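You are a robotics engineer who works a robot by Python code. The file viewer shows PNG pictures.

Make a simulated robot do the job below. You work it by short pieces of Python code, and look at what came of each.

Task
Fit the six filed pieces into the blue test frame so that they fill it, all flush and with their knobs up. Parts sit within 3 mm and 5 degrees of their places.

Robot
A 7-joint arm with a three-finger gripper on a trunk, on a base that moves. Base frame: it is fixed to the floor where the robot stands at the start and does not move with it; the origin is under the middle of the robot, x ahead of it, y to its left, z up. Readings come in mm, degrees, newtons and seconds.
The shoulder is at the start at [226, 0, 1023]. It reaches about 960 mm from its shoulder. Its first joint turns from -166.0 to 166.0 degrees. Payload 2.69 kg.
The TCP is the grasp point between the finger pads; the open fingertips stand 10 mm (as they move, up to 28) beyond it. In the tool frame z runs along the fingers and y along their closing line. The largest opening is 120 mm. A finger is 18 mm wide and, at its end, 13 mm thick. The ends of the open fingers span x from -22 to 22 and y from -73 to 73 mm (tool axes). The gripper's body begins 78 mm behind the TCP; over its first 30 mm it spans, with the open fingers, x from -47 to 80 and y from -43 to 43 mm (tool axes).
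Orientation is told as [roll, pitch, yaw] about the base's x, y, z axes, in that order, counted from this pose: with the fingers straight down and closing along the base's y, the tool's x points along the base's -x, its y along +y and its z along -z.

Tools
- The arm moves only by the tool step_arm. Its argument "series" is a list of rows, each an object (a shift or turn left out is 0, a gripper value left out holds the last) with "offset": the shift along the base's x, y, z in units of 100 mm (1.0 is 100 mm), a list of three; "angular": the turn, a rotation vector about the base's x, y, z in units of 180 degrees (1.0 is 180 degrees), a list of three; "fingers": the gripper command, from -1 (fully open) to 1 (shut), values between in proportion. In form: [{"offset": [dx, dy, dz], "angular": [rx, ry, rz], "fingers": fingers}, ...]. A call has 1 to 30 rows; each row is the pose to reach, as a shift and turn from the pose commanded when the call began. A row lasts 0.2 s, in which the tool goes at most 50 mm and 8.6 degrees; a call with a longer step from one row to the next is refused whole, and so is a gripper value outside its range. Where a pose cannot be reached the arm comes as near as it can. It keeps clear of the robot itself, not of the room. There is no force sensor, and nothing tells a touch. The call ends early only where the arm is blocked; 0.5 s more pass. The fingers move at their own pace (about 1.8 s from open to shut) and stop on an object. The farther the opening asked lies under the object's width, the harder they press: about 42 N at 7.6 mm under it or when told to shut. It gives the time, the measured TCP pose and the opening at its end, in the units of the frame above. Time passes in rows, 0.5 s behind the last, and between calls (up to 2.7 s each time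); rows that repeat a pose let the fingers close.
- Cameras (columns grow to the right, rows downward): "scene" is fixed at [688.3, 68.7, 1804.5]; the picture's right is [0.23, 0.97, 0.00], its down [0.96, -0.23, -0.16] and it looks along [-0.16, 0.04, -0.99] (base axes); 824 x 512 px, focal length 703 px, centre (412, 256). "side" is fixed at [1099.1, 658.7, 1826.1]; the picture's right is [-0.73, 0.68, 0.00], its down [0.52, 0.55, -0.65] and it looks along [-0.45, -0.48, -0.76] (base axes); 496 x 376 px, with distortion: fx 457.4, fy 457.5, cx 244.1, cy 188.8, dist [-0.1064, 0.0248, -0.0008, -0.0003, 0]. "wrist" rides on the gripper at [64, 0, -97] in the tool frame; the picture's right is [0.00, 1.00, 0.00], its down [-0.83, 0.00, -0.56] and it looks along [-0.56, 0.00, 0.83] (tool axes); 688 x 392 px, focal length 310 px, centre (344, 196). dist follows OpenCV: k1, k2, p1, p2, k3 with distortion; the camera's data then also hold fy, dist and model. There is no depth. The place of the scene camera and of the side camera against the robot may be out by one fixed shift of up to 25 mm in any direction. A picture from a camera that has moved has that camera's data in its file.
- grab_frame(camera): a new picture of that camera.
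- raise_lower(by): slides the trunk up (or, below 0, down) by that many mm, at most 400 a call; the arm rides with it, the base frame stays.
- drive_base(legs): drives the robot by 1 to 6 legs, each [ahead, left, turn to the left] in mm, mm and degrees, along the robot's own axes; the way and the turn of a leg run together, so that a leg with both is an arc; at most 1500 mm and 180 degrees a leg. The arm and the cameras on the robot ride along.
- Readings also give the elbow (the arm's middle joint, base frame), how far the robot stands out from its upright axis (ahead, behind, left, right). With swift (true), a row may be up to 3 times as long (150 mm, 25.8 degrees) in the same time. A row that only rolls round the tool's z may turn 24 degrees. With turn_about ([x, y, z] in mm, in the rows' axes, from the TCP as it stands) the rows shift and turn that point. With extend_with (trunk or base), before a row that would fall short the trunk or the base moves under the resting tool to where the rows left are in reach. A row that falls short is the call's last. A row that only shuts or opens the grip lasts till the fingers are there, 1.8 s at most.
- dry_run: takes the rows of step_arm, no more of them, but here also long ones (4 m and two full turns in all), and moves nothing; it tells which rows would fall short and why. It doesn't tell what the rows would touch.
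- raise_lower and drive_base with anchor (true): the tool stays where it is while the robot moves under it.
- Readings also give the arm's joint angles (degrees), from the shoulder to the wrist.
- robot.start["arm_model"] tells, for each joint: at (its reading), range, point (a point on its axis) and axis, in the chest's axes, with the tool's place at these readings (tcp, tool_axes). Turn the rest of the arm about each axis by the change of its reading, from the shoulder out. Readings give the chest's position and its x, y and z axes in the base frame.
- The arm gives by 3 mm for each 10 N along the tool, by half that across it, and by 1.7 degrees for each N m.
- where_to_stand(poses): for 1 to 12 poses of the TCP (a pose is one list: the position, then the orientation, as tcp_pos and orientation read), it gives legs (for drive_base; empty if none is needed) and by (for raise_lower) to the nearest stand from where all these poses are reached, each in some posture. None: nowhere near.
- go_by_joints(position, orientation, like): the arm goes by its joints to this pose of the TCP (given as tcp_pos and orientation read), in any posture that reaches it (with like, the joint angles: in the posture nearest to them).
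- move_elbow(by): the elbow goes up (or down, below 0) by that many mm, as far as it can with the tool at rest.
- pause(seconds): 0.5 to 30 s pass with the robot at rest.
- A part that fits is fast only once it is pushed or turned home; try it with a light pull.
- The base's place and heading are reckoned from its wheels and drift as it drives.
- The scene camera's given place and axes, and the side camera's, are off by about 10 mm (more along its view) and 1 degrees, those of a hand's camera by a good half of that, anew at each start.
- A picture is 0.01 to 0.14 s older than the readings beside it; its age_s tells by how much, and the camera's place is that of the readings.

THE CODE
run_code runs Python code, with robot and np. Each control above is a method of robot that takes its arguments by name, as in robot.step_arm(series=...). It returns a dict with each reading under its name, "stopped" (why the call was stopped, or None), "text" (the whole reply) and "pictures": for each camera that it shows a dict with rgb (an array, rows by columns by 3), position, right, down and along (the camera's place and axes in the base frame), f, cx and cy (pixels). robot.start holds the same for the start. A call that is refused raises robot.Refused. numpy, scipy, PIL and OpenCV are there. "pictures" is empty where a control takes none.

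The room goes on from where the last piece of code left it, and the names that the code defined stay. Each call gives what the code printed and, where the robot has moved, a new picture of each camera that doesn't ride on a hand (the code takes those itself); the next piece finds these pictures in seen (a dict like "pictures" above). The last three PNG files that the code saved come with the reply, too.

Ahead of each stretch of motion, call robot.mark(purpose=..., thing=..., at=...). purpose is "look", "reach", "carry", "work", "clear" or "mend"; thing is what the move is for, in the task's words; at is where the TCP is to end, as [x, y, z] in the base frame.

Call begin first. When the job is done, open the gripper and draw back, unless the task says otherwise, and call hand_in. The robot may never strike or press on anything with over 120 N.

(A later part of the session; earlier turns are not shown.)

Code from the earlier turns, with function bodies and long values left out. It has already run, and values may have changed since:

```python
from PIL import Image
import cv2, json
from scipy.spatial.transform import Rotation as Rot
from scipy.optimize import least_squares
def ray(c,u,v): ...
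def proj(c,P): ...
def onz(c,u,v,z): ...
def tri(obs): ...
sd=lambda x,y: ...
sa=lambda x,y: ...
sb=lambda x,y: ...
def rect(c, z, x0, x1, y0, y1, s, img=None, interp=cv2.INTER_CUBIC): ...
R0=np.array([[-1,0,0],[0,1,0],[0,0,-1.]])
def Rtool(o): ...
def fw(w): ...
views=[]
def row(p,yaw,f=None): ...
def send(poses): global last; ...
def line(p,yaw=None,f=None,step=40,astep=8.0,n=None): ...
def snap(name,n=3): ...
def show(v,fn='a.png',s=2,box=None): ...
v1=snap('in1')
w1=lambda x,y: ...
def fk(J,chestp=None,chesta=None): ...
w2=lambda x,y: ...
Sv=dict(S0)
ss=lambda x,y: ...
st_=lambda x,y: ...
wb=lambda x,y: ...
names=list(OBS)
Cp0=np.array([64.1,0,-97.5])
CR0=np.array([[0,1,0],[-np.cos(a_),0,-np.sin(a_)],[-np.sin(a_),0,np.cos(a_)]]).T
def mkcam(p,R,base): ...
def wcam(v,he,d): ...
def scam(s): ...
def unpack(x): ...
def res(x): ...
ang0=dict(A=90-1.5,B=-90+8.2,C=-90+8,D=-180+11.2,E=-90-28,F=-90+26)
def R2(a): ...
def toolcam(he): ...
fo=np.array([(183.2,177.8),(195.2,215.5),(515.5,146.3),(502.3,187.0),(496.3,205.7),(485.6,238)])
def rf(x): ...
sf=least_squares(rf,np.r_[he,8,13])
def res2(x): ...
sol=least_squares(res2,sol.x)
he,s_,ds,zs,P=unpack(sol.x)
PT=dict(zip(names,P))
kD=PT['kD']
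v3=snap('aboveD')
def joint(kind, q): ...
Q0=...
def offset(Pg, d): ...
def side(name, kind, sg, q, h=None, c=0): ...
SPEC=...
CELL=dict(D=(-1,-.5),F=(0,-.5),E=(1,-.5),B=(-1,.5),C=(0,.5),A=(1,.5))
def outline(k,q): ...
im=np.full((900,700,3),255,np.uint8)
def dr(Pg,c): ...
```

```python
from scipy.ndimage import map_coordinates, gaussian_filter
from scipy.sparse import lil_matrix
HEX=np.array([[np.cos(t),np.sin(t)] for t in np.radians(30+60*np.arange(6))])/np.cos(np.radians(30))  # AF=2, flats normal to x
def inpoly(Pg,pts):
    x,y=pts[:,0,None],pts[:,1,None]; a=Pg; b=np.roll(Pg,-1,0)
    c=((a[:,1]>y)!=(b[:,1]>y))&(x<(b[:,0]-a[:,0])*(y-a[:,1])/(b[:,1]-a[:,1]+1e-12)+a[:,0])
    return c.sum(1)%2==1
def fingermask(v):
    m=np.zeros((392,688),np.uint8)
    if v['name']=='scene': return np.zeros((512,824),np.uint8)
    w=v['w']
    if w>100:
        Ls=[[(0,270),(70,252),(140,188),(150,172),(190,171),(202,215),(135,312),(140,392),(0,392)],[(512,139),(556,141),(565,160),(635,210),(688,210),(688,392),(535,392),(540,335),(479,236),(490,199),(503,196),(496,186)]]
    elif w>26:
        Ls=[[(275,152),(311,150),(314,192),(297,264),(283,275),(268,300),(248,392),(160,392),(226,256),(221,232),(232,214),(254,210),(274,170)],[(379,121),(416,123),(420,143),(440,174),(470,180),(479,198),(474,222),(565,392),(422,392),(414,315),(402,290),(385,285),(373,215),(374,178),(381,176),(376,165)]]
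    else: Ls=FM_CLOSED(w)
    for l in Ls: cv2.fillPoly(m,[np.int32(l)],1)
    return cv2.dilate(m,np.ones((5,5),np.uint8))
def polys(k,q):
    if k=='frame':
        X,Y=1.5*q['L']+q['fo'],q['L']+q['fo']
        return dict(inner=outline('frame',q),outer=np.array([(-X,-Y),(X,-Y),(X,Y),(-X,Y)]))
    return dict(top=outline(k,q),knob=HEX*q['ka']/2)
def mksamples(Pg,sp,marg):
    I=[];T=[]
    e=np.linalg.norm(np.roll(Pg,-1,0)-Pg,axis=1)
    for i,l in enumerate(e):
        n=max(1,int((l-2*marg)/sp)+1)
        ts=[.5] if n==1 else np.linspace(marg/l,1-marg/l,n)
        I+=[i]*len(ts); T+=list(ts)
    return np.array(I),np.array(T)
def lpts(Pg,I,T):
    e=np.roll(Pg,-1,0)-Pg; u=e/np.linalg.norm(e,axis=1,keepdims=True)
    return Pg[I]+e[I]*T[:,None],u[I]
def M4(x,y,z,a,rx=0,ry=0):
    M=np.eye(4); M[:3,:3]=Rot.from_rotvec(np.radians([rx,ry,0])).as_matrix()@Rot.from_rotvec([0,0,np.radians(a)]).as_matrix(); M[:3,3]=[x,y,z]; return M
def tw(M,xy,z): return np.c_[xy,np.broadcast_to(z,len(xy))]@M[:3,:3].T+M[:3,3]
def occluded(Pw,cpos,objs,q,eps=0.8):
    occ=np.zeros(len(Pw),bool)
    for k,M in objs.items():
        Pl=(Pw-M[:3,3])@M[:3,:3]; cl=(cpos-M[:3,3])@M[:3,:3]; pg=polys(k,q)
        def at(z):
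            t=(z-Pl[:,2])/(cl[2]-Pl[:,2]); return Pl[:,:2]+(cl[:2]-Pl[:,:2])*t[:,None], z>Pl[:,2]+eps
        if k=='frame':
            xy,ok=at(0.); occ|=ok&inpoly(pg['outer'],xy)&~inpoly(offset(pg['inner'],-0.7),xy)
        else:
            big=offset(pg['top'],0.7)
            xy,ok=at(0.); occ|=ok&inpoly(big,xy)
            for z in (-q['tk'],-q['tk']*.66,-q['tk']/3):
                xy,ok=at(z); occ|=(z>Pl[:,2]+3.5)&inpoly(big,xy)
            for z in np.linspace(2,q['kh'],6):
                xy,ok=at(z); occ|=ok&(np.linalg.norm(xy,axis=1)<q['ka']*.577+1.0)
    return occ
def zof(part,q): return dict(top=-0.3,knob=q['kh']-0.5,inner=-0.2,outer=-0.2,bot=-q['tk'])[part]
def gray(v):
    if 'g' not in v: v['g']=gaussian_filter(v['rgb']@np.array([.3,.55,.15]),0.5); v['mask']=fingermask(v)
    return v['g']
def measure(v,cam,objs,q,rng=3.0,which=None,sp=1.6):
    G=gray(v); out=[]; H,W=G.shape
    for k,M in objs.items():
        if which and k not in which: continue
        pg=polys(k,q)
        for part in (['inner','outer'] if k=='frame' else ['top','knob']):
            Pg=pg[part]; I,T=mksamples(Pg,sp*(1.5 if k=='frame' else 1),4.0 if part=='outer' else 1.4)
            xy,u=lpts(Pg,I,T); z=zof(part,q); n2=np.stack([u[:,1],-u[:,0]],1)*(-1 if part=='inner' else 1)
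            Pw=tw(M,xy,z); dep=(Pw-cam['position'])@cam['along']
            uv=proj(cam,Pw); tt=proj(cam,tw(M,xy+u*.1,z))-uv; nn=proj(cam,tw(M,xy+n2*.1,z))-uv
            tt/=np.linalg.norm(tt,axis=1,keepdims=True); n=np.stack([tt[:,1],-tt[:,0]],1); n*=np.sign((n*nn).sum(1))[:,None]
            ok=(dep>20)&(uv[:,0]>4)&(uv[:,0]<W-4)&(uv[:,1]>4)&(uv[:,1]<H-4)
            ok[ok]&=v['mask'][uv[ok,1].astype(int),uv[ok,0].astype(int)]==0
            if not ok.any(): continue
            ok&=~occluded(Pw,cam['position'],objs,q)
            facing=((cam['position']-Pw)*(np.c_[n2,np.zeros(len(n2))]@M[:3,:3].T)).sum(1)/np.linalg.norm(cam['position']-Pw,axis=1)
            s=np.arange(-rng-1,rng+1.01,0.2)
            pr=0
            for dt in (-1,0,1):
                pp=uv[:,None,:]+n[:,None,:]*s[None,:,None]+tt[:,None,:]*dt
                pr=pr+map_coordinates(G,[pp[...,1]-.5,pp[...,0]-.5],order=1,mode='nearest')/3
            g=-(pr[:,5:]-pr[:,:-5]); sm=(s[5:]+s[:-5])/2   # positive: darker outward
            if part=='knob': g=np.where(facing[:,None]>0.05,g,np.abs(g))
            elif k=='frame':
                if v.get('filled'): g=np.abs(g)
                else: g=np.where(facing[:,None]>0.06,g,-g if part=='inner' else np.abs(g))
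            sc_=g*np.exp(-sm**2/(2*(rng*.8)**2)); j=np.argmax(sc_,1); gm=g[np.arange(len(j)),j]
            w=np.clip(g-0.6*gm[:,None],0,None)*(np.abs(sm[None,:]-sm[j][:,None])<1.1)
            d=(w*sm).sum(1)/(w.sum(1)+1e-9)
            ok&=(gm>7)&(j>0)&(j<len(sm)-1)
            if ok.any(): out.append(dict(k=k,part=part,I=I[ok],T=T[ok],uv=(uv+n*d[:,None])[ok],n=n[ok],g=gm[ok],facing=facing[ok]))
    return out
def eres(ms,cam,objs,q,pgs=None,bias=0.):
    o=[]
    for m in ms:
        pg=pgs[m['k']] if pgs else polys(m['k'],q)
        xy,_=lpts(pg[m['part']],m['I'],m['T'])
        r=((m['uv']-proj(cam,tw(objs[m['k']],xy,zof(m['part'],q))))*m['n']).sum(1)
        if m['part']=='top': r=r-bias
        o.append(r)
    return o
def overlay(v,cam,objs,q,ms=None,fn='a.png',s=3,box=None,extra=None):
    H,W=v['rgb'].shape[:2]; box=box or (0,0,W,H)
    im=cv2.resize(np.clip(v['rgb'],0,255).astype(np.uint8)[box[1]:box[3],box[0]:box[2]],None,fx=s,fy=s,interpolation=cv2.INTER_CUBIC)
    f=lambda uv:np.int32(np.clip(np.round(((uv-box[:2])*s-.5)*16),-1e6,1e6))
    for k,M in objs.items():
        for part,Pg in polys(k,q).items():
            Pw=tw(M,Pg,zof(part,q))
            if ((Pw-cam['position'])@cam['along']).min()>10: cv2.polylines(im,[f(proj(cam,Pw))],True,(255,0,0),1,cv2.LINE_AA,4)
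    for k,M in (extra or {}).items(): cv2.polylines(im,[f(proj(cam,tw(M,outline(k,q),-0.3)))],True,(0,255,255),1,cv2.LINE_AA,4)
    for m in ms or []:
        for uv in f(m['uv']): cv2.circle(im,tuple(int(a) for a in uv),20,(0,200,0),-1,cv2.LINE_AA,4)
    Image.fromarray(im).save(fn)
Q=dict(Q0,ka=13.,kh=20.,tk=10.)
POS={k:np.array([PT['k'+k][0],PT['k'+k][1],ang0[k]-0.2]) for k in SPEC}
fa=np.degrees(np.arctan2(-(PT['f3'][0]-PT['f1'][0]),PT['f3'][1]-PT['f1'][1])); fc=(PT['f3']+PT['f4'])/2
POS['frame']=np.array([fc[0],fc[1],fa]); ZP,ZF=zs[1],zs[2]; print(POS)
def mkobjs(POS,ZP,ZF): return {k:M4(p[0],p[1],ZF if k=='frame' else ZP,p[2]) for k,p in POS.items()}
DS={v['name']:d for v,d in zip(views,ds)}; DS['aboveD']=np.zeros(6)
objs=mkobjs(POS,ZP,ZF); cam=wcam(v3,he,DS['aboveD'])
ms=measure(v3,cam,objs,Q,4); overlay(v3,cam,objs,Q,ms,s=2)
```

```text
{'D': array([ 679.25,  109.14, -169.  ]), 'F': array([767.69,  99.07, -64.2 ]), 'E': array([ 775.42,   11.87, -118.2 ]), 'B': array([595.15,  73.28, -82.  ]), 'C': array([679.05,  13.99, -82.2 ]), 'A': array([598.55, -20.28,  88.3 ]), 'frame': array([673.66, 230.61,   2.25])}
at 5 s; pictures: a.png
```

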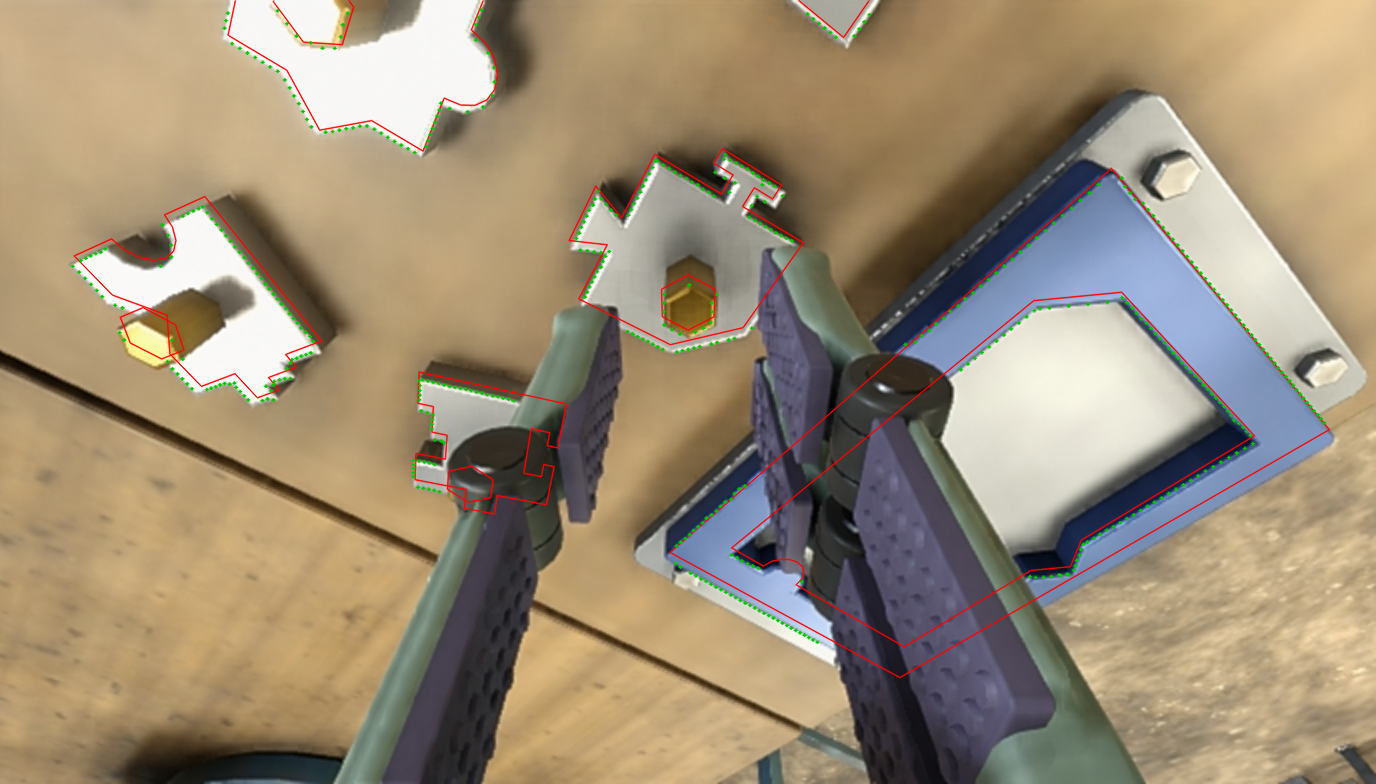

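```python
PR=dict(he=he.copy(),scene=s_.copy(),ZP=np.array([ZP]),ZF=np.array([ZF]),bias=np.array([0.1,0.1]),tilt=np.zeros(2))
for k,p_ in POS.items(): PR[k+'@0']=p_.copy()
for n,d in DS.items(): PR['d_'+n]=d.copy()
for k,x in Q.items(): PR['q_'+k]=np.array([x])
STATE={k:k+'@0' for k in POS}
for v in views+[Sv]: v['state']=dict(STATE)
def getq(PR): return {k:PR['q_'+k][0] for k in Q}
def toolM(v,PR):
    d=PR['d_'+v['name']]; M=np.eye(4); M[:3,:3]=Rot.from_rotvec(np.radians(d[3:])).as_matrix()@Rtool([0,0,v['cyaw']]); M[:3,3]=v['cp']+d[:3]; return M
FLIP=np.eye(4); FLIP[:3,:3]=R0
def scene_of(v,PR):
    cam=scam(PR['scene']) if v['name']=='scene' else wcam(v,PR['he'],PR['d_'+v['name']])
    objs={}
    for k,ins in v['state'].items():
        p=PR[ins]
        if '@h' in ins: objs[k]=toolM(v,PR)@FLIP@M4(*p)     # hand frame with z up, x ahead at yaw 0
        elif '@f' in ins:
            f=PR['frame@0']; c=np.array(CELL[k])*PR['q_L'][0]
            objs[k]=M4(f[0],f[1],PR['ZF'][0],f[2])@M4(c[0]+p[0],c[1]+p[1],p[3],p[2])
        else: objs[k]=M4(p[0],p[1],PR['ZF' if k=='frame' else 'ZP'][0],p[2])
    return cam,objs
FP=np.array([(8.5,-60,9),(-8.5,-60,9),(21.25,60,9),(4.25,60,9),(-4.25,60,9),(-21.25,60,9)])
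HP={}
def priors(PR,vs,keys):
    o=[]
    if 'he' in keys: o+=[((proj(toolcam(PR['he']),FP)-fo)/0.5).ravel(),PR['he'][3:]/0.4]
    for v in vs:
        if v['name']=='scene': o+=[PR['scene'][:3]/20,PR['scene'][3:]]; continue
        d=PR['d_'+v['name']]
        o+=[d[:3]/0.7,(v['cp']+d[:3]-v['tcp'])/1.2,(d[3:]-(v['ori']-[0,0,v['cyaw']]+180)%360+180)/0.12]
    for k in keys:
        if k[:2]=='q_': o.append((PR[k]-Q[k[2:]])/0.5)
        if k=='bias': o.append((PR[k]-0.15)/0.1)
        if '@f' in k: o.append(PR[k]/[1,1,1.5,0.3])
        if k in HP: o.append((PR[k]-HP[k][0])/HP[k][1])
    return np.concatenate(o)
def fit(vs,keys,rngs=(3,2,1.5),verbose=True,sig=0.6):
    for rng in rngs:
        q=getq(PR); MS=[measure(v,*scene_of(v,PR),q,rng) for v in vs]
        sz=[len(PR[k]) for k in keys]; ix=np.cumsum([0]+sz)
        def mk(x):
            P_=dict(PR); P_.update({k:x[a:b] for k,a,b in zip(keys,ix,ix[1:])}); return P_
        pg0={k:polys(k,q) for k in POS}; shape=any(k[:2]=='q_' for k in keys)
        def er(P_):
            q=getq(P_); pgs={k:polys(k,q) for k in POS} if shape else pg0
            return [eres(ms,*scene_of(v,P_),q,pgs,P_['bias'][int(v['name']=='scene')]) for v,ms in zip(vs,MS)]
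        def f(x):
            P_=mk(x); r=np.concatenate([a for b in er(P_) for a in b]); c=0.3
            r=np.sign(r)*c*np.sqrt(np.log1p((r/c)**2))
            return np.concatenate([r/sig,priors(P_,vs,keys)])
        x=np.concatenate([PR[k] for k in keys]); lam=1e-3; r0=f(x)
        for it in range(12):
            J=np.stack([(f(x+1e-4*e)-r0)/1e-4 for e in np.eye(len(x))],1); Hs=J.T@J
            for tr in range(6):
                dx=-np.linalg.solve(Hs+lam*np.eye(len(x)),J.T@r0); r1=f(x+dx)
                if r1@r1<r0@r0: break
                lam=lam*10+1
            x=x+dx; done=r0@r0-r1@r1<0.02; r0=r1; lam/=10
            if done: break
        PR.update({k:a.copy() for k,a in mk(x).items()})
    sd_=np.sqrt(np.diag(np.linalg.inv(Hs+1e-9*np.eye(len(x)))))
    for v,ms,e in zip(vs,MS,er(PR)):
        v['ms']=ms
        if verbose: print(v['name'],' '.join('%s.%s:%d/%.2f'%(m['k'][:2],m['part'][0],len(r),np.median(np.abs(r))) for m,r in zip(ms,e)))
    if verbose:
        for k,a,b in zip(keys,ix,ix[1:]):
            if k[:2]!='q_': print(k,PR[k],'+-',sd_[a:b])
        if shape: print({k:round(float(x),2) for k,x in getq(PR).items()})
import time; t0=time.time()
fit([v3],['d_aboveD'],(4,3),verbose=False)
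vs=views+[Sv]
base=['he','scene','ZP','ZF']+[k+'@0' for k in POS]+['d_'+v['name'] for v in views]
fit(vs,base,(2.5,),verbose=False); print(time.time()-t0)
fit(vs,base+['bias']+['q_'+k for k in Q if k not in('tk',)],(2,1.5)); print(time.time()-t0)
overlay(v3,*scene_of(v3,PR),getq(PR),v3['ms'],s=4,box=(20,0,420,260))
overlay(v3,*scene_of(v3,PR),getq(PR),v3['ms'],s=4,box=(310,30,688,340),fn='b.png')
```

```text
7.7993998527526855
start E.t:94/0.13 E.k:15/0.27 B.t:27/0.19 C.t:13/0.18 A.t:67/0.15 A.k:2/0.27 fr.i:10/0.08 fr.o:23/0.12
in1 D.t:98/0.14 D.k:8/0.23 F.t:65/0.12 F.k:17/0.14 E.t:93/0.15 E.k:16/0.31 B.t:115/0.14 B.k:18/0.29 C.t:126/0.16 C.k:18/0.43 A.t:121/0.19 A.k:16/0.20 fr.i:73/0.24 fr.o:41/0.41
in2 D.t:127/0.07 D.k:18/0.21 F.t:123/0.12 F.k:18/0.22 E.t:70/0.25 E.k:18/0.43 B.t:46/0.13 B.k:4/0.49 C.t:126/0.17 C.k:12/0.39 fr.i:123/0.40 fr.o:159/0.22
aboveD D.t:98/0.14 D.k:17/0.23 F.t:47/0.14 E.t:94/0.40 E.k:18/0.52 B.t:13/0.08 C.t:51/0.18 C.k:9/0.14 fr.i:95/0.53 fr.o:160/0.24
scene D.t:127/0.15 D.k:18/0.43 F.t:131/0.14 F.k:18/0.25 E.t:107/0.22 E.k:18/0.44 B.t:115/0.15 B.k:18/0.42 C.t:126/0.13 C.k:18/0.45 A.t:121/0.19 A.k:18/0.42 fr.i:183/0.28 fr.o:231/0.15
he [ 3.86  0.22  7.51  0.07 -0.55  0.11] +- [0.17 0.23 0.17 0.07 0.07 0.08]
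scene [-9.32 24.94 -4.8  -0.69 -0.57  0.09] +- [4.47 4.09 1.76 0.25 0.27 0.09]
ZP [867.64] +- [0.59]
ZF [875.72] +- [0.61]
D@0 [ 680.54  109.64 -168.83] +- [0.46 0.44 0.14]
F@0 [769.75 100.04 -65.01] +- [0.62 0.49 0.19]
E@0 [ 778.64   12.44 -118.68] +- [0.64 0.42 0.18]
B@0 [596.46  73.43 -81.89] +- [0.36 0.38 0.16]
C@0 [680.3  13.7 -82.5] +- [0.46 0.35 0.14]
A@0 [599.7  -20.61  88.16] +- [0.37 0.34 0.21]
frame@0 [675.36 230.43   2.17] +- [0.53 0.67 0.1 ]
d_start [-0.87  0.53  0.35  0.07  0.15  0.  ] +- [0.51 0.53 0.5  0.08 0.08 0.07]
d_in1 [ 1.24  1.42  0.76 -0.11 -0.02 -0.14] +- [0.34 0.34 0.36 0.08 0.07 0.06]
d_in2 [-1.   -0.58  0.17 -0.18 -0.2   0.05] +- [0.35 0.37 0.34 0.07 0.07 0.06]
d_aboveD [ 0.09 -0.79 -0.9  -0.18 -0.01  0.21] +- [0.39 0.38 0.36 0.07 0.07 0.06]
bias [0.2  0.23] +- [0.05 0.04]
{'L': 45.97, 'g': 0.38, 'gf': 0.84, 'dn': 4.88, 'dh': 8.96, 'dd': 8.95, 'tn': 3.63, 'th': 9.12, 't1': 4.54, 'td': 9.52, 'sh': 5.88, 'sd': 9.21, 'vh': 9.92, 'vd': 8.95, 'ph': 10.2, 'pm': 0.38, 'p1': 4.44, 'pd': 8.76, 'rh': 8.88, 'rd': 8.96, 'ch': 15.65, 'fo': 17.45, 'ka': 12.5, 'kh': 20.22, 'tk': 10.0}
29.146721839904785
at 5 s; pictures: a.png, b.png
```

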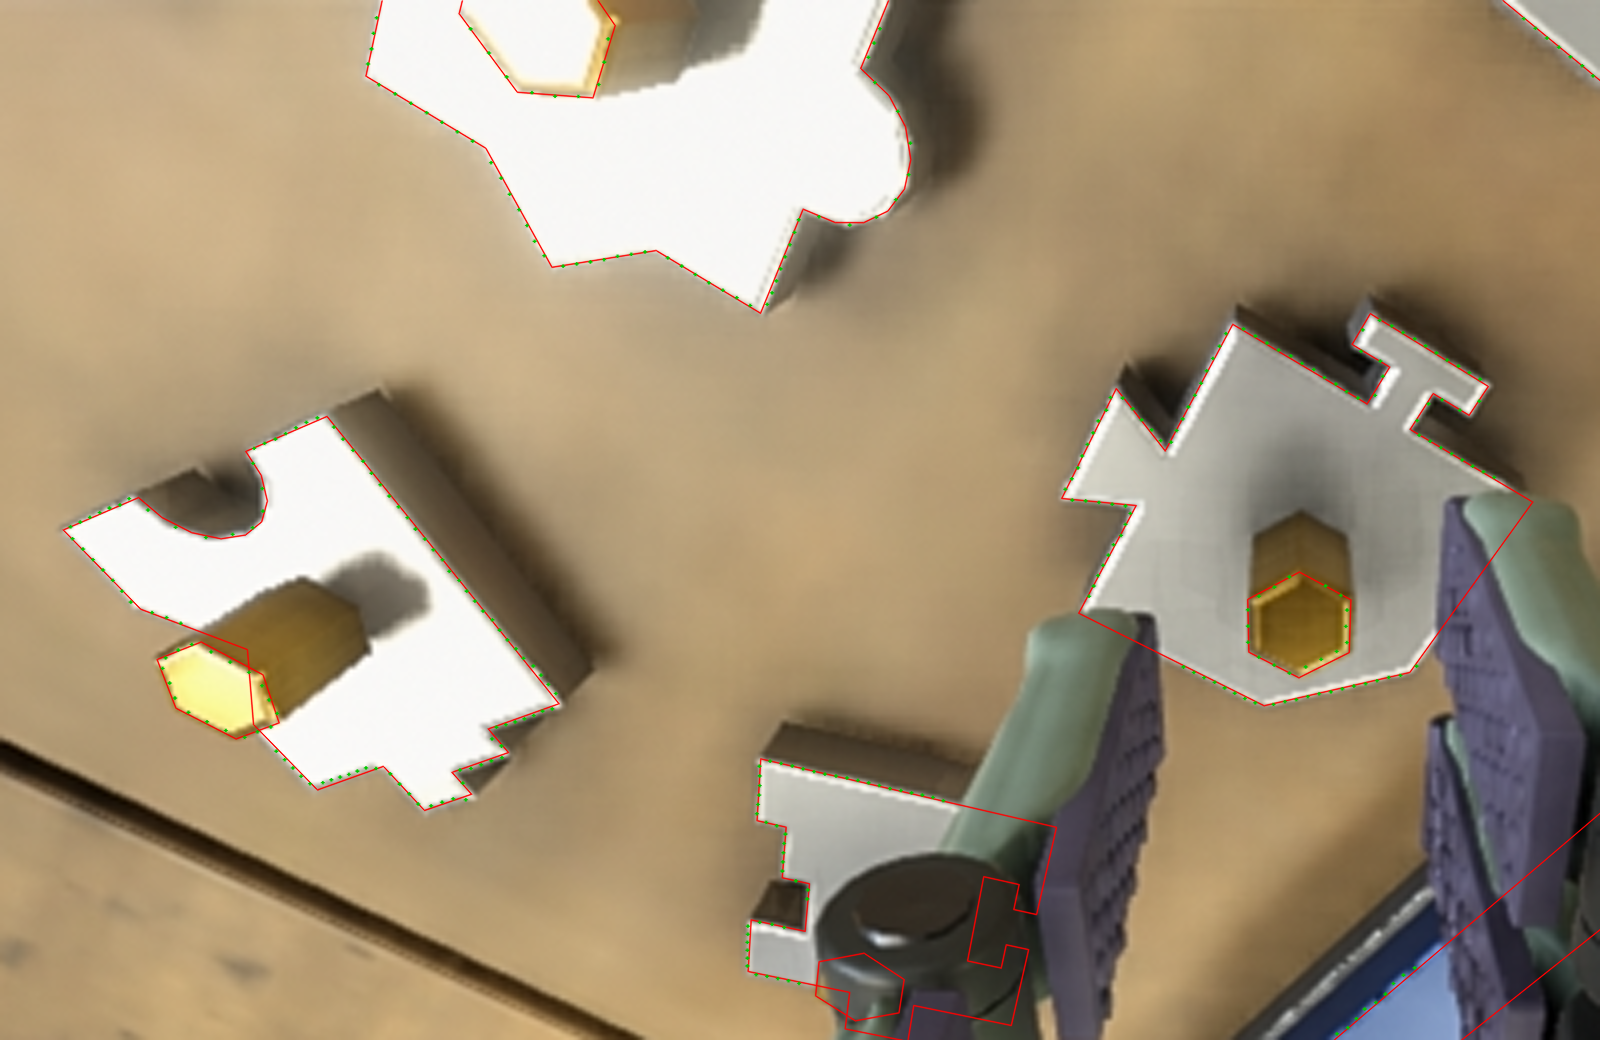

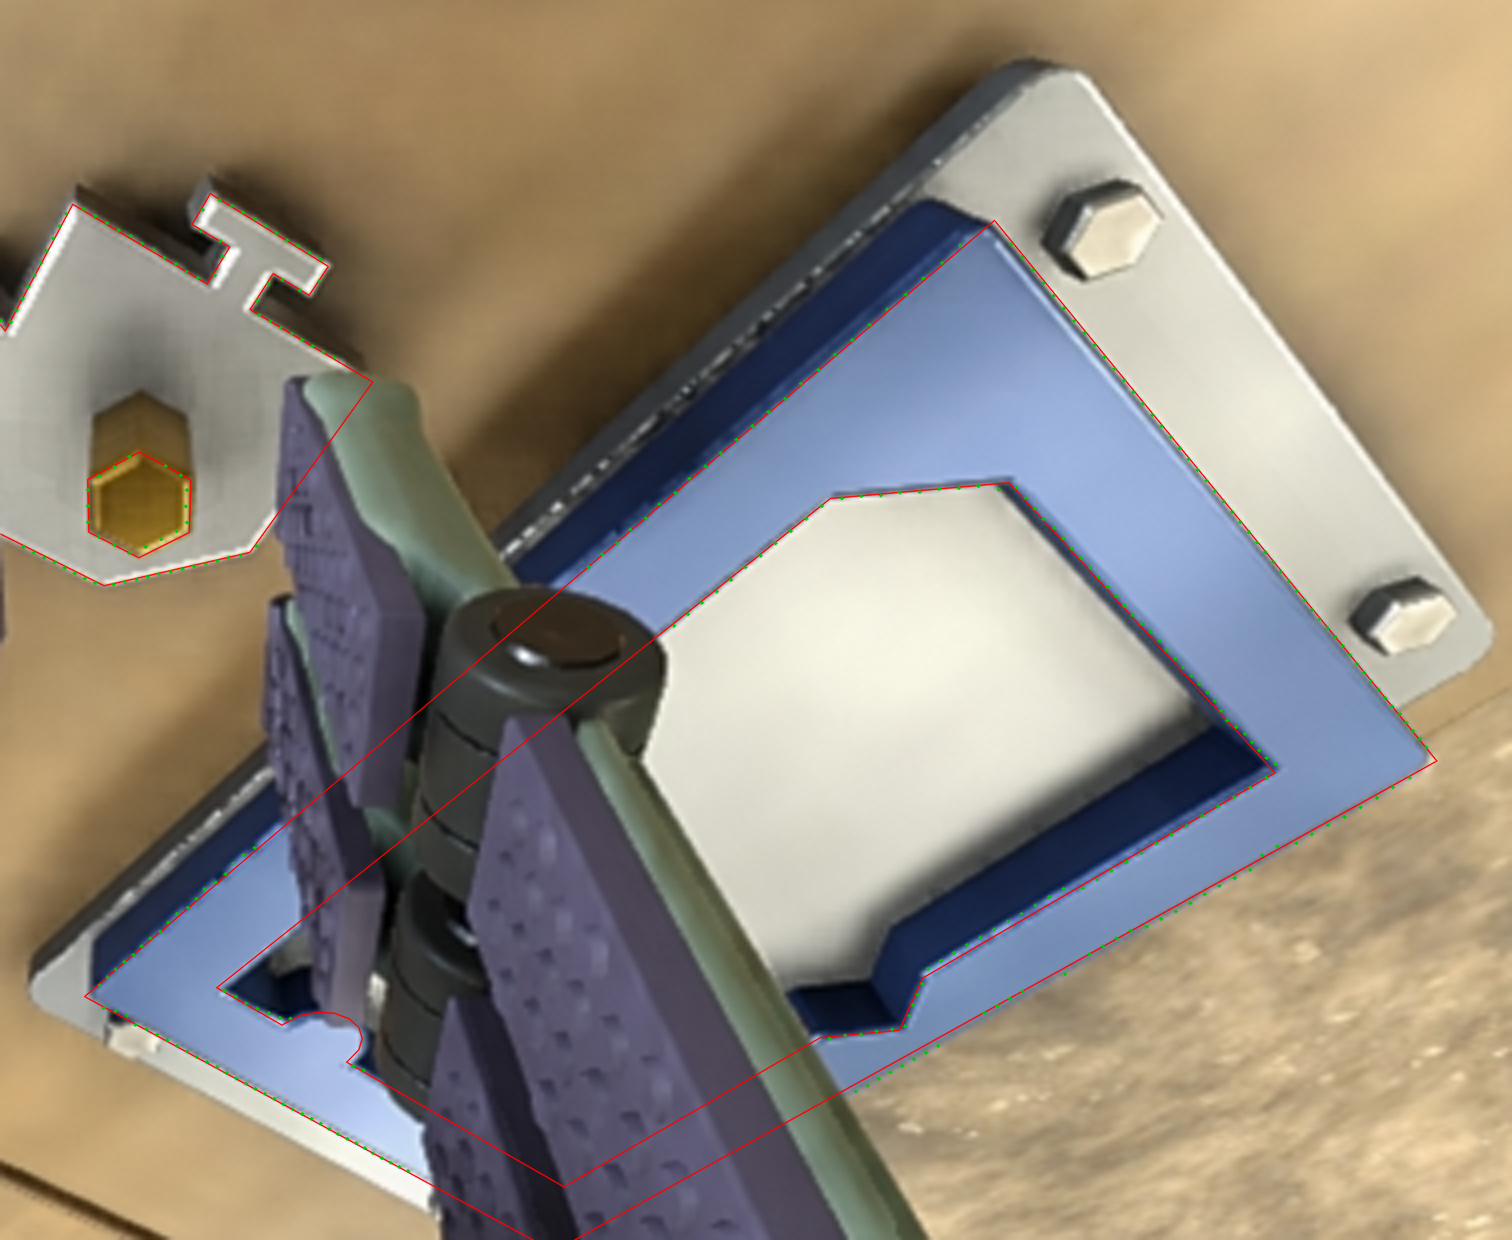

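```python
Q.update(bp=0.5,bf=0.8,bk=0.8,tf=10.,fo=18.,ka=13.)
for k in ('bp','bf','bk','tf','fo','ka'): PR['q_'+k]=np.array([Q[k]])
PR['q_gf']=np.array([0.5]); PR['q_g']=np.array([0.5]); PR['lens']=np.zeros(2)
def geom(part,q):
    # polygon key, z of face, bevel, sign of normal
    return dict(top=('top',0.,q['bp'],1),knob=('knob',q['kh'],q['bk'],1),inner=('inner',0.,q['bf'],-1),outer=('outer',0.,q['bf'],1),bot=('top',-q['tk'],0.,1),floor=('inner',-q['tf'],0.,-1))[part]
def zof(part,q): g=geom(part,q); return g[1]-g[2]
def measure(v,cam,objs,q,rng=3.0,which=None,sp=1.6):
    G=gray(v); out=[]; H,W=G.shape
    for k,M in objs.items():
        if which and k not in which: continue
        if k in v.get('skip',()): continue
        pg=polys(k,q)
        for part in (['inner','outer','floor'] if k=='frame' else ['top','knob','bot']):
            if part in('bot','floor') and v['name']=='scene': continue
            if (k,part) in v.get('skip',()): continue
            key,z0,b,sg=geom(part,q)
            Pg=pg[key]; I,T=mksamples(Pg,sp*(1.5 if k=='frame' else 1)*(2 if part in('bot','floor') else 1),4.0 if part=='outer' else 1.5)
            xy,u=lpts(Pg,I,T); z=z0-b; n2=np.stack([u[:,1],-u[:,0]],1)*sg
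            Pw=tw(M,xy,z); dep=(Pw-cam['position'])@cam['along']
            uv=proj(cam,Pw); tt=proj(cam,tw(M,xy+u*.1,z))-uv; nn=proj(cam,tw(M,xy+n2*.1,z))-uv
            tt/=np.linalg.norm(tt,axis=1,keepdims=True); n=np.stack([tt[:,1],-tt[:,0]],1); n*=np.sign((n*nn).sum(1))[:,None]
            ok=(dep>20)&(uv[:,0]>4)&(uv[:,0]<W-4)&(uv[:,1]>4)&(uv[:,1]<H-4)
            ok[ok]&=v['mask'][uv[ok,1].astype(int),uv[ok,0].astype(int)]==0
            if not ok.any(): continue
            vv=(cam['position']-Pw)@M[:3,:3]; facing=(vv[:,:2]*n2).sum(1)/vv[:,2]
            if part in('bot','floor'): ok&=facing>0.35
            ok&=~occluded(Pw,cam['position'],objs,q,eps=1.2)
            s=np.arange(-rng-1,rng+1.01,0.2); pr=0
            for dt in (-1,0,1):
                pp=uv[:,None,:]+n[:,None,:]*s[None,:,None]+tt[:,None,:]*dt
                pr=pr+map_coordinates(G,[pp[...,1]-.5,pp[...,0]-.5],order=1,mode='nearest')/3
            g=-(pr[:,5:]-pr[:,:-5]); sm=(s[5:]+s[:-5])/2
            if part=='knob': g=np.where(facing[:,None]>0.05,g,np.abs(g))
            elif part in('bot','floor'): g=-g
            elif part=='outer': g=np.where(facing[:,None]>0.1,g,np.abs(g))
            elif part=='inner':
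                # where a piece sits in the frame behind this edge, a dark gap follows the blue
                near=np.zeros(len(g),bool)
                for k2,M2 in objs.items():
                    if k2!='frame' and '@f' in v['state'][k2]:
                        near|=inpoly(offset(outline(k2,q),0.3),((tw(M,xy+n2*3,0)-M2[:3,3])@M2[:3,:3])[:,:2])
                g=np.where(((facing>0.1)|near)[:,None],g,-g); ok&=(np.abs(facing-0.05)>0.07)
                if v['name']!='scene': ok&=~near
            sc_=g*np.exp(-sm**2/(2*(rng*.8)**2)); j=np.argmax(sc_,1); gm=g[np.arange(len(j)),j]
            w=np.clip(g-0.6*gm[:,None],0,None)*(np.abs(sm[None,:]-sm[j][:,None])<1.1)
            d=(w*sm).sum(1)/(w.sum(1)+1e-9)
            ok&=(gm>7)&(j>0)&(j<len(sm)-1)
            if ok.any(): out.append(dict(k=k,part=part,I=I[ok],T=T[ok],uv=(uv+n*d[:,None])[ok],n=n[ok],g=gm[ok],facing=facing[ok]))
    return out
def eres(ms,cam,objs,q,pgs=None,bias=0.):
    o=[]
    for m in ms:
        pg=pgs[m['k']] if pgs else polys(m['k'],q); key,z0,b,sg=geom(m['part'],q); M=objs[m['k']]
        xy,u=lpts(pg[key],m['I'],m['T']); bb=bias if m['part']=='top' else 0
        r=((m['uv']-proj(cam,tw(M,xy,z0-b)))*m['n']).sum(1)-bb
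        if b:
            r2=((m['uv']-proj(cam,tw(M,xy-np.stack([u[:,1],-u[:,0]],1)*sg*b,z0)))*m['n']).sum(1)-bb
            two=(m['facing']>0.1)|(m['part']=='knob')
            r=np.where(m['facing']<-1,r2,np.where(two&(np.abs(r2)<np.abs(r)),r2,r))
        o.append(r)
    return o
_old_scene_of=scene_of
def scene_of(v,PR):
    cam,objs=_old_scene_of(v,PR)
    if v['name']!='scene':
        cam['f']=v['f']*(1+PR['lens'][0]/100); cam['dist']=[PR['lens'][1]/100,0,0,0,0]
    return cam,objs
HP['lens']=(np.zeros(2),np.array([0.5,0.5]))
fit(vs,base+['q_tk','q_tf'],(3,),verbose=False)
fit(vs,base+['bias','lens']+['q_'+k for k in Q],(2,1.7))
overlay(v3,*scene_of(v3,PR),getq(PR),v3['ms'],s=4,box=(310,30,688,340),fn='b.png')
```

```text
start E.t:93/0.09 E.k:15/0.29 E.b:18/0.22 B.t:26/0.05 B.b:5/0.11 C.t:14/0.11 C.b:4/0.36 A.t:66/0.10 A.k:2/0.22 A.b:15/0.21 fr.i:11/0.40 fr.o:23/0.90
in1 D.t:98/0.09 D.k:8/0.18 D.b:13/0.23 F.t:64/0.13 F.k:16/0.14 F.b:15/0.15 E.t:92/0.14 E.k:16/0.18 E.b:19/0.18 B.t:114/0.09 B.k:18/0.26 B.b:1/0.25 C.t:121/0.13 C.k:18/0.37 C.b:14/0.08 A.t:120/0.14 A.k:16/0.22 fr.i:73/0.22 fr.o:56/1.04 fr.f:17/0.17
in2 D.t:127/0.10 D.k:18/0.23 D.b:1/0.02 F.t:120/0.11 F.k:18/0.33 F.b:15/0.22 E.t:69/0.18 E.k:18/0.29 E.b:2/0.23 B.t:46/0.07 B.k:5/0.17 C.t:121/0.16 C.k:12/0.20 C.b:1/0.20 fr.i:121/0.35 fr.o:178/0.22 fr.f:18/0.33
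aboveD D.t:97/0.13 D.k:17/0.19 F.t:46/0.12 F.b:5/0.28 E.t:93/0.30 E.k:18/0.35 E.b:3/0.69 B.t:13/0.23 C.t:50/0.13 C.k:9/0.10 fr.i:60/0.15 fr.o:150/0.13 fr.f:19/0.19
scene D.t:127/0.11 D.k:18/0.40 F.t:127/0.14 F.k:18/0.16 E.t:106/0.14 E.k:18/0.26 B.t:114/0.14 B.k:18/0.19 C.t:121/0.12 C.k:18/0.24 A.t:120/0.12 A.k:18/0.24 fr.i:123/0.42 fr.o:236/0.23
he [ 3.44  0.06  7.22  0.01 -0.3   0.1 ] +- [0.15 0.22 0.16 0.06 0.06 0.08]
scene [-8.35 10.28 -5.69  0.21 -0.48  0.01] +- [4.33 3.88 1.88 0.24 0.26 0.09]
ZP [867.16] +- [0.65]
ZF [874.47] +- [0.66]
D@0 [ 680.14  109.7  -168.93] +- [0.49 0.44 0.14]
F@0 [768.94  99.91 -65.28] +- [0.63 0.49 0.18]
E@0 [ 777.63   12.5  -118.71] +- [0.64 0.44 0.17]
B@0 [596.02  73.59 -81.89] +- [0.41 0.39 0.16]
C@0 [679.75  13.67 -82.51] +- [0.49 0.36 0.13]
A@0 [599.22 -20.45  88.11] +- [0.43 0.35 0.2 ]
frame@0 [675.2  230.83   2.18] +- [0.55 0.66 0.1 ]
d_start [-0.64  0.33  0.39  0.07  0.07  0.06] +- [0.5  0.53 0.49 0.08 0.08 0.07]
d_in1 [ 1.2   1.51  0.75 -0.17 -0.04 -0.17] +- [0.33 0.34 0.35 0.07 0.07 0.06]
d_in2 [-0.99 -0.54  0.34 -0.18 -0.09  0.03] +- [0.35 0.37 0.34 0.06 0.07 0.06]
d_aboveD [-0.11 -0.7  -1.1  -0.17  0.06  0.14] +- [0.4  0.38 0.36 0.07 0.06 0.06]
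bias [0.18 0.19] +- [0.05 0.04]
lens [ 0.1  -0.02] +- [0.19 0.09]
{'L': 45.81, 'g': 0.27, 'gf': 0.35, 'dn': 4.81, 'dh': 8.83, 'dd': 8.95, 'tn': 3.57, 'th': 9.08, 't1': 4.63, 'td': 9.52, 'sh': 5.91, 'sd': 9.03, 'vh': 9.97, 'vd': 8.94, 'ph': 10.08, 'pm': 0.34, 'p1': 4.46, 'pd': 8.78, 'rh': 8.89, 'rd': 8.92, 'ch': 15.57, 'fo': 18.07, 'ka': 12.72, 'kh': 20.33, 'tk': 10.96, 'bp': 0.29, 'bf': 0.56, 'bk': 0.5, 'tf': 11.22}
at 5 s; pictures: b.png
```

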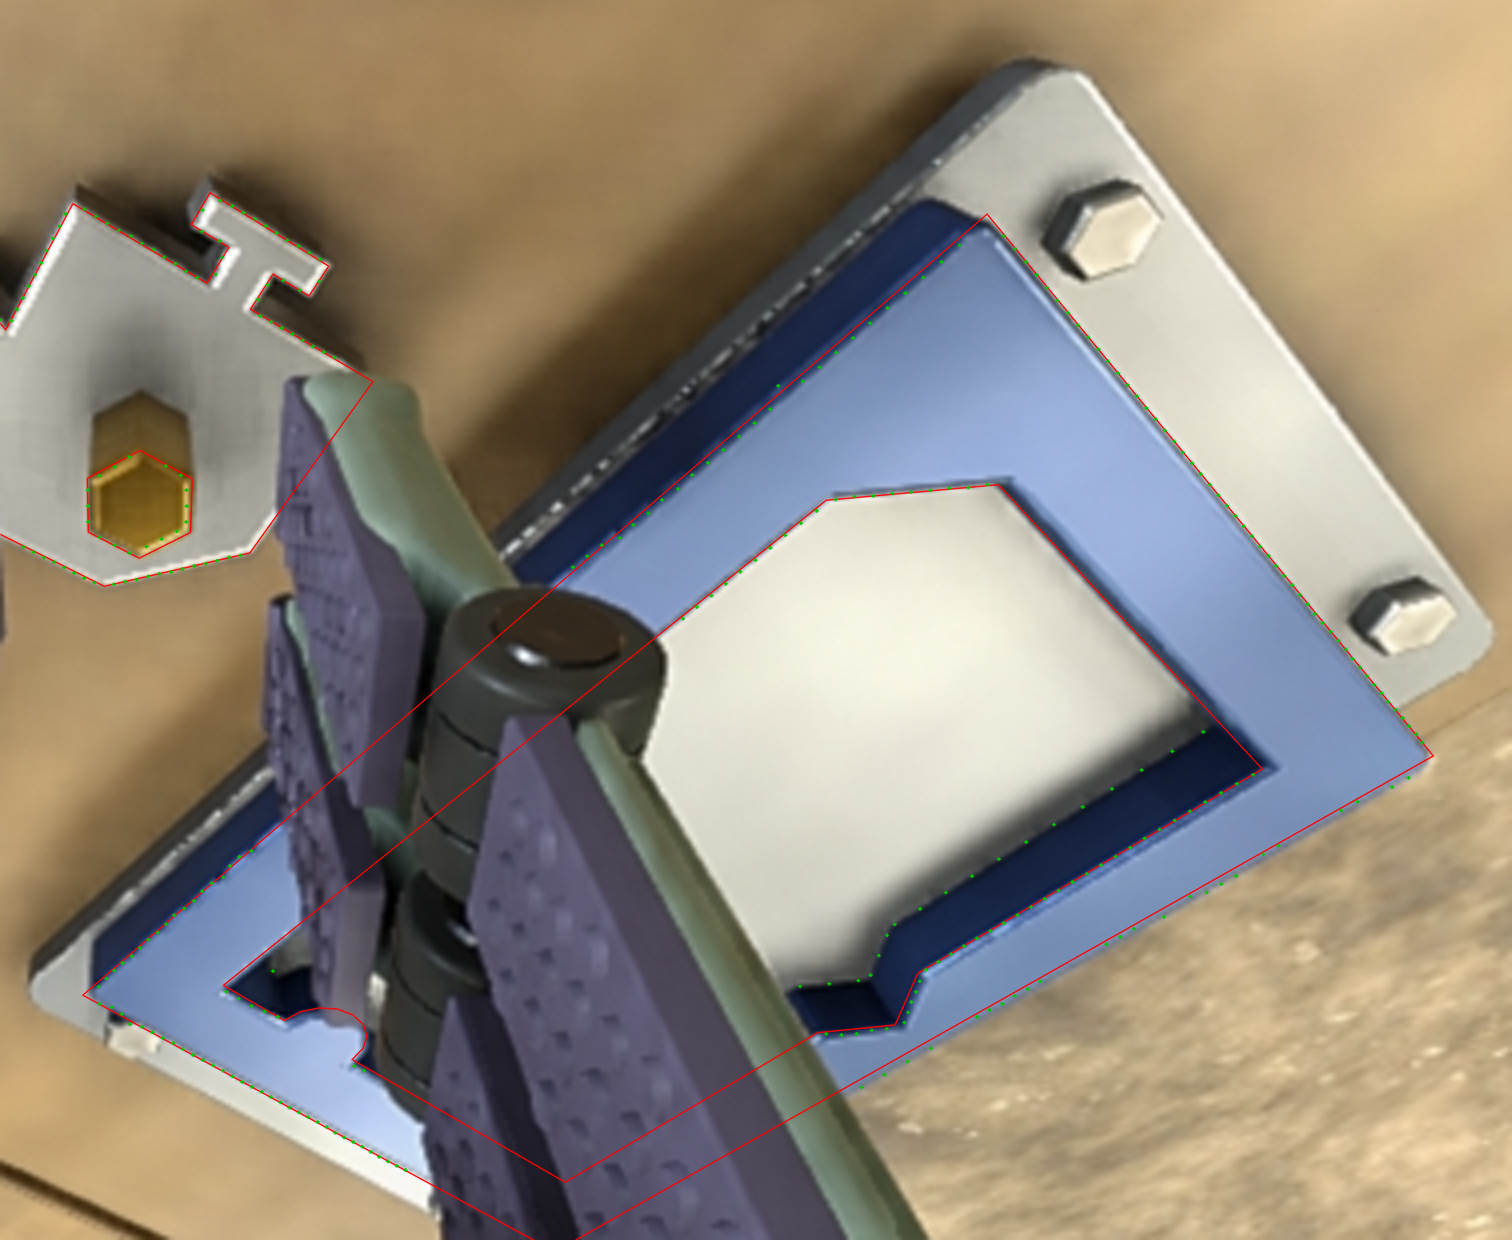

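```python
Q.update(tk=12.,tf=12.,bo=1.0,bf=0.6); 
for k in ('tk','tf','bo','bf'): PR['q_'+k]=np.array([Q[k]])
PR['q_L']=np.array([46.]);PR['q_g']=np.array([.4]);PR['q_gf']=np.array([.4]); PR['ZF']=PR['ZP']+8; PR['lens']=np.zeros(2)
def geom(part,q):
    return dict(top=('top',0.,q['bp'],1),knob=('knob',q['kh'],q['bk'],1),inner=('inner',0.,q['bf'],-1),outer=('outer',0.,q['bo'],1),bot=('top',-q['tk'],0.,1),floor=('inner',-q['tf'],0.,-1))[part]
fit(vs,base,(2.5,),verbose=False)
fit(vs,base+['bias']+['q_'+k for k in Q],(2,1.7))
# fingertip z at opening 30
f3=np.array([(275+270/8,110+368/8),(275+288/8,110+635/8),(275+852/8,110+135/8),(275+834/8,110+432/8),(275+820/8,110+575/8),(275+805/8,110+825/8)])
def rz(x):
    Pt=FP.copy(); Pt[:,1]=np.sign(Pt[:,1])*x[1]+x[2]; Pt[:,2]=x[0]
    return (proj(toolcam(PR['he']),Pt)-f3).ravel()
sz=least_squares(rz,[25,15,0]); print(sz.x,sz.fun)
overlay(v3,*scene_of(v3,PR),getq(PR),v3['ms'],s=4,box=(310,30,688,340),fn='b.png')
```

```text
start E.t:92/0.10 E.k:15/0.13 E.b:18/0.30 B.t:27/0.05 B.b:5/0.14 C.t:14/0.11 C.b:4/0.36 A.t:66/0.10 A.k:2/0.16 A.b:15/0.25 fr.i:11/0.43 fr.o:24/0.06
in1 D.t:98/0.10 D.k:8/0.29 D.b:13/0.08 F.t:64/0.13 F.k:16/0.22 F.b:15/0.09 E.t:91/0.12 E.k:16/0.19 E.b:19/0.13 B.t:114/0.13 B.k:18/0.28 B.b:1/0.16 C.t:121/0.15 C.k:18/0.27 C.b:14/0.12 A.t:120/0.14 A.k:16/0.22 fr.i:74/0.19 fr.o:57/0.29 fr.f:17/0.13
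in2 D.t:127/0.11 D.k:18/0.33 D.b:1/0.06 F.t:120/0.14 F.k:18/0.26 F.b:14/0.20 E.t:68/0.15 E.k:18/0.23 E.b:2/0.25 B.t:46/0.07 B.k:5/0.21 C.t:121/0.15 C.k:12/0.39 C.b:1/0.33 fr.i:121/0.23 fr.o:174/0.23 fr.f:18/0.07
aboveD D.t:98/0.15 D.k:17/0.33 F.t:45/0.14 F.b:5/0.35 E.t:91/0.29 E.k:18/0.33 E.b:3/0.58 B.t:13/0.19 C.t:50/0.13 C.k:9/0.15 fr.i:61/0.18 fr.o:140/0.14 fr.f:19/0.07
scene D.t:127/0.09 D.k:18/0.35 F.t:127/0.13 F.k:18/0.24 E.t:104/0.15 E.k:18/0.27 B.t:114/0.12 B.k:18/0.17 C.t:121/0.13 C.k:18/0.25 A.t:120/0.11 A.k:18/0.18 fr.i:121/0.36 fr.o:234/0.29
he [ 3.21 -0.22  7.08 -0.1  -0.17  0.06] +- [0.17 0.23 0.17 0.07 0.07 0.08]
scene [-6.32 -1.64 -4.5   0.96 -0.33  0.02] +- [4.32 3.62 1.7  0.22 0.26 0.09]
ZP [867.] +- [0.59]
ZF [873.96] +- [0.6]
D@0 [ 679.89  109.99 -168.93] +- [0.46 0.44 0.14]
F@0 [768.77 100.26 -65.16] +- [0.61 0.49 0.19]
E@0 [ 777.34   12.75 -118.65] +- [0.63 0.42 0.17]
B@0 [595.66  73.86 -81.95] +- [0.36 0.38 0.16]
C@0 [679.53  13.82 -82.48] +- [0.45 0.35 0.13]
A@0 [598.91 -20.33  88.13] +- [0.37 0.34 0.19]
frame@0 [675.1  231.89   2.28] +- [0.54 0.67 0.1 ]
d_start [-0.63  0.16  0.26  0.01  0.02  0.04] +- [0.5  0.53 0.49 0.08 0.08 0.07]
d_in1 [ 1.29  1.28  0.71 -0.14 -0.02 -0.19] +- [0.33 0.33 0.35 0.07 0.07 0.06]
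d_in2 [-1.04 -0.39  0.54 -0.17 -0.06  0.06] +- [0.35 0.36 0.34 0.07 0.07 0.06]
d_aboveD [-0.15 -0.44 -1.13 -0.13  0.11  0.11] +- [0.39 0.37 0.36 0.07 0.07 0.06]
bias [0.18 0.19] +- [0.05 0.04]
{'L': 45.98, 'g': 0.34, 'gf': 0.38, 'dn': 4.93, 'dh': 8.83, 'dd': 8.98, 'tn': 3.63, 'th': 9.15, 't1': 4.55, 'td': 9.53, 'sh': 5.88, 'sd': 8.97, 'vh': 9.99, 'vd': 8.97, 'ph': 10.15, 'pm': 0.31, 'p1': 4.44, 'pd': 8.78, 'rh': 8.94, 'rd': 8.92, 'ch': 15.61, 'fo': 18.44, 'ka': 12.89, 'kh': 20.33, 'tk': 11.24, 'bp': 0.3, 'bf': 0.35, 'bk': 0.49, 'tf': 11.24, 'bo': 1.27}
[27.35 14.94 -0.04] [-0.09 -0.09  0.1   0.46  0.08  0.04 -0.31  0.72  0.25 -0.2  -0.01 -0.83]
at 5 s; pictures: b.png
```

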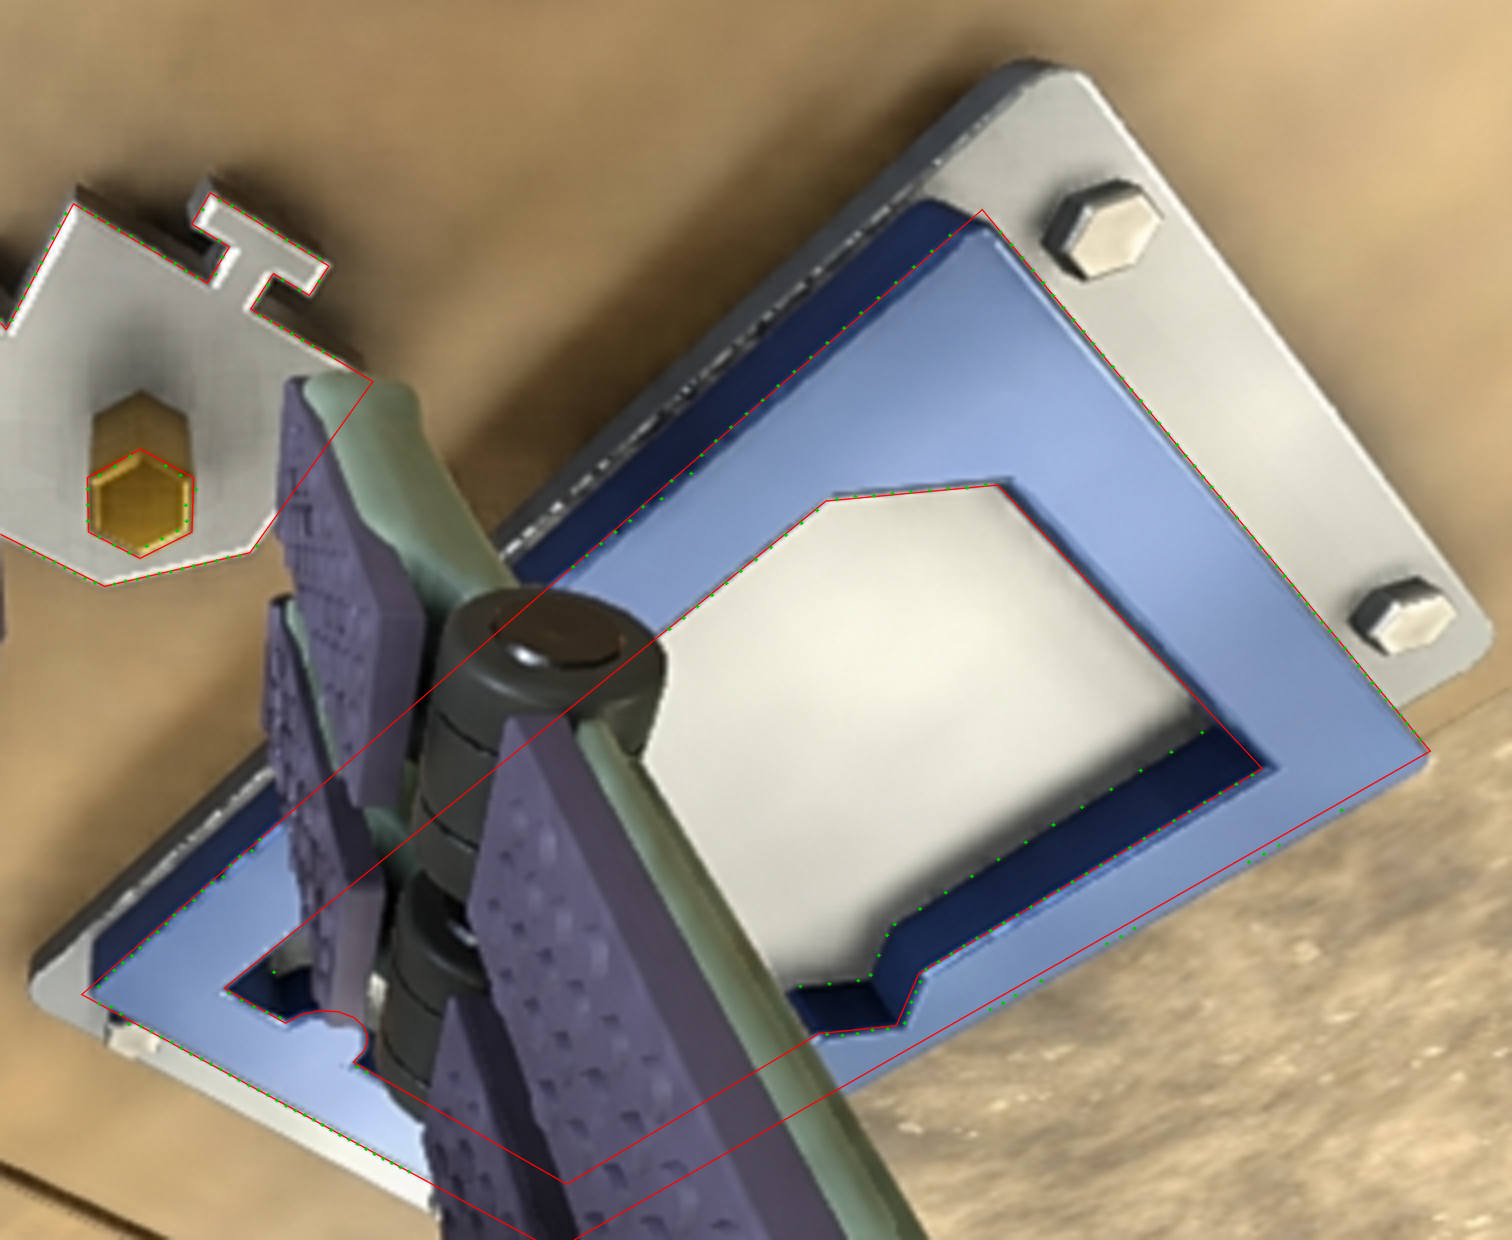

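```python
def addview(name,guess=None):
    v=snap(name); v['state']=dict(STATE)
    PR['d_'+name]=np.zeros(6) if guess is None else np.array(guess,float).copy()
    return v
d=PR['d_aboveD']; tgt=np.array([PR['D@0'][0]-d[0],PR['D@0'][1]-d[1],899.5])
robot.mark(purpose='reach',thing='knob of the filed piece with the cut corner',at=[float(x) for x in tgt])
r=send(line(tgt,41.0,n=3))
v4=addview('atD',d)
fit([v4],['d_atD'],(4,2.5,1.7))
overlay(v4,*scene_of(v4,PR),getq(PR),v4['ms'],s=2)
cam,objs=scene_of(v4,PR); print((np.linalg.inv(toolM(v4,PR)@FLIP)@objs['D'])[:3])
```

```text
cmd [680.04 110.43 899.5 ] 41.0 | meas [677.7, 110.9, 900.0] [0.0, 0.1, 41.2] w 29.8 stopped None t 5.7 J [-69.2, 101.5, 81.4, 108.1, 76.2, 94.4, 98.5]
atD D.t:62/0.23 D.k:18/0.24 F.t:38/0.23 F.k:6/0.21 F.b:2/0.46 E.t:74/0.28 E.k:12/0.65 E.b:1/0.50 B.t:12/0.09 C.t:49/0.29 C.k:9/0.34 fr.i:103/0.28 fr.o:40/0.15 fr.f:26/0.09
d_atD [ 0.01 -0.33  0.8  -0.03  0.22  0.25] +- [0.04 0.04 0.04 0.02 0.04 0.02]
[[ -0.86  -0.5   -0.    -0.09]
 [  0.5   -0.86   0.    -0.05]
 [ -0.     0.     1.   -33.3 ]]
at 6 s; pictures: scene, side, a.png
```

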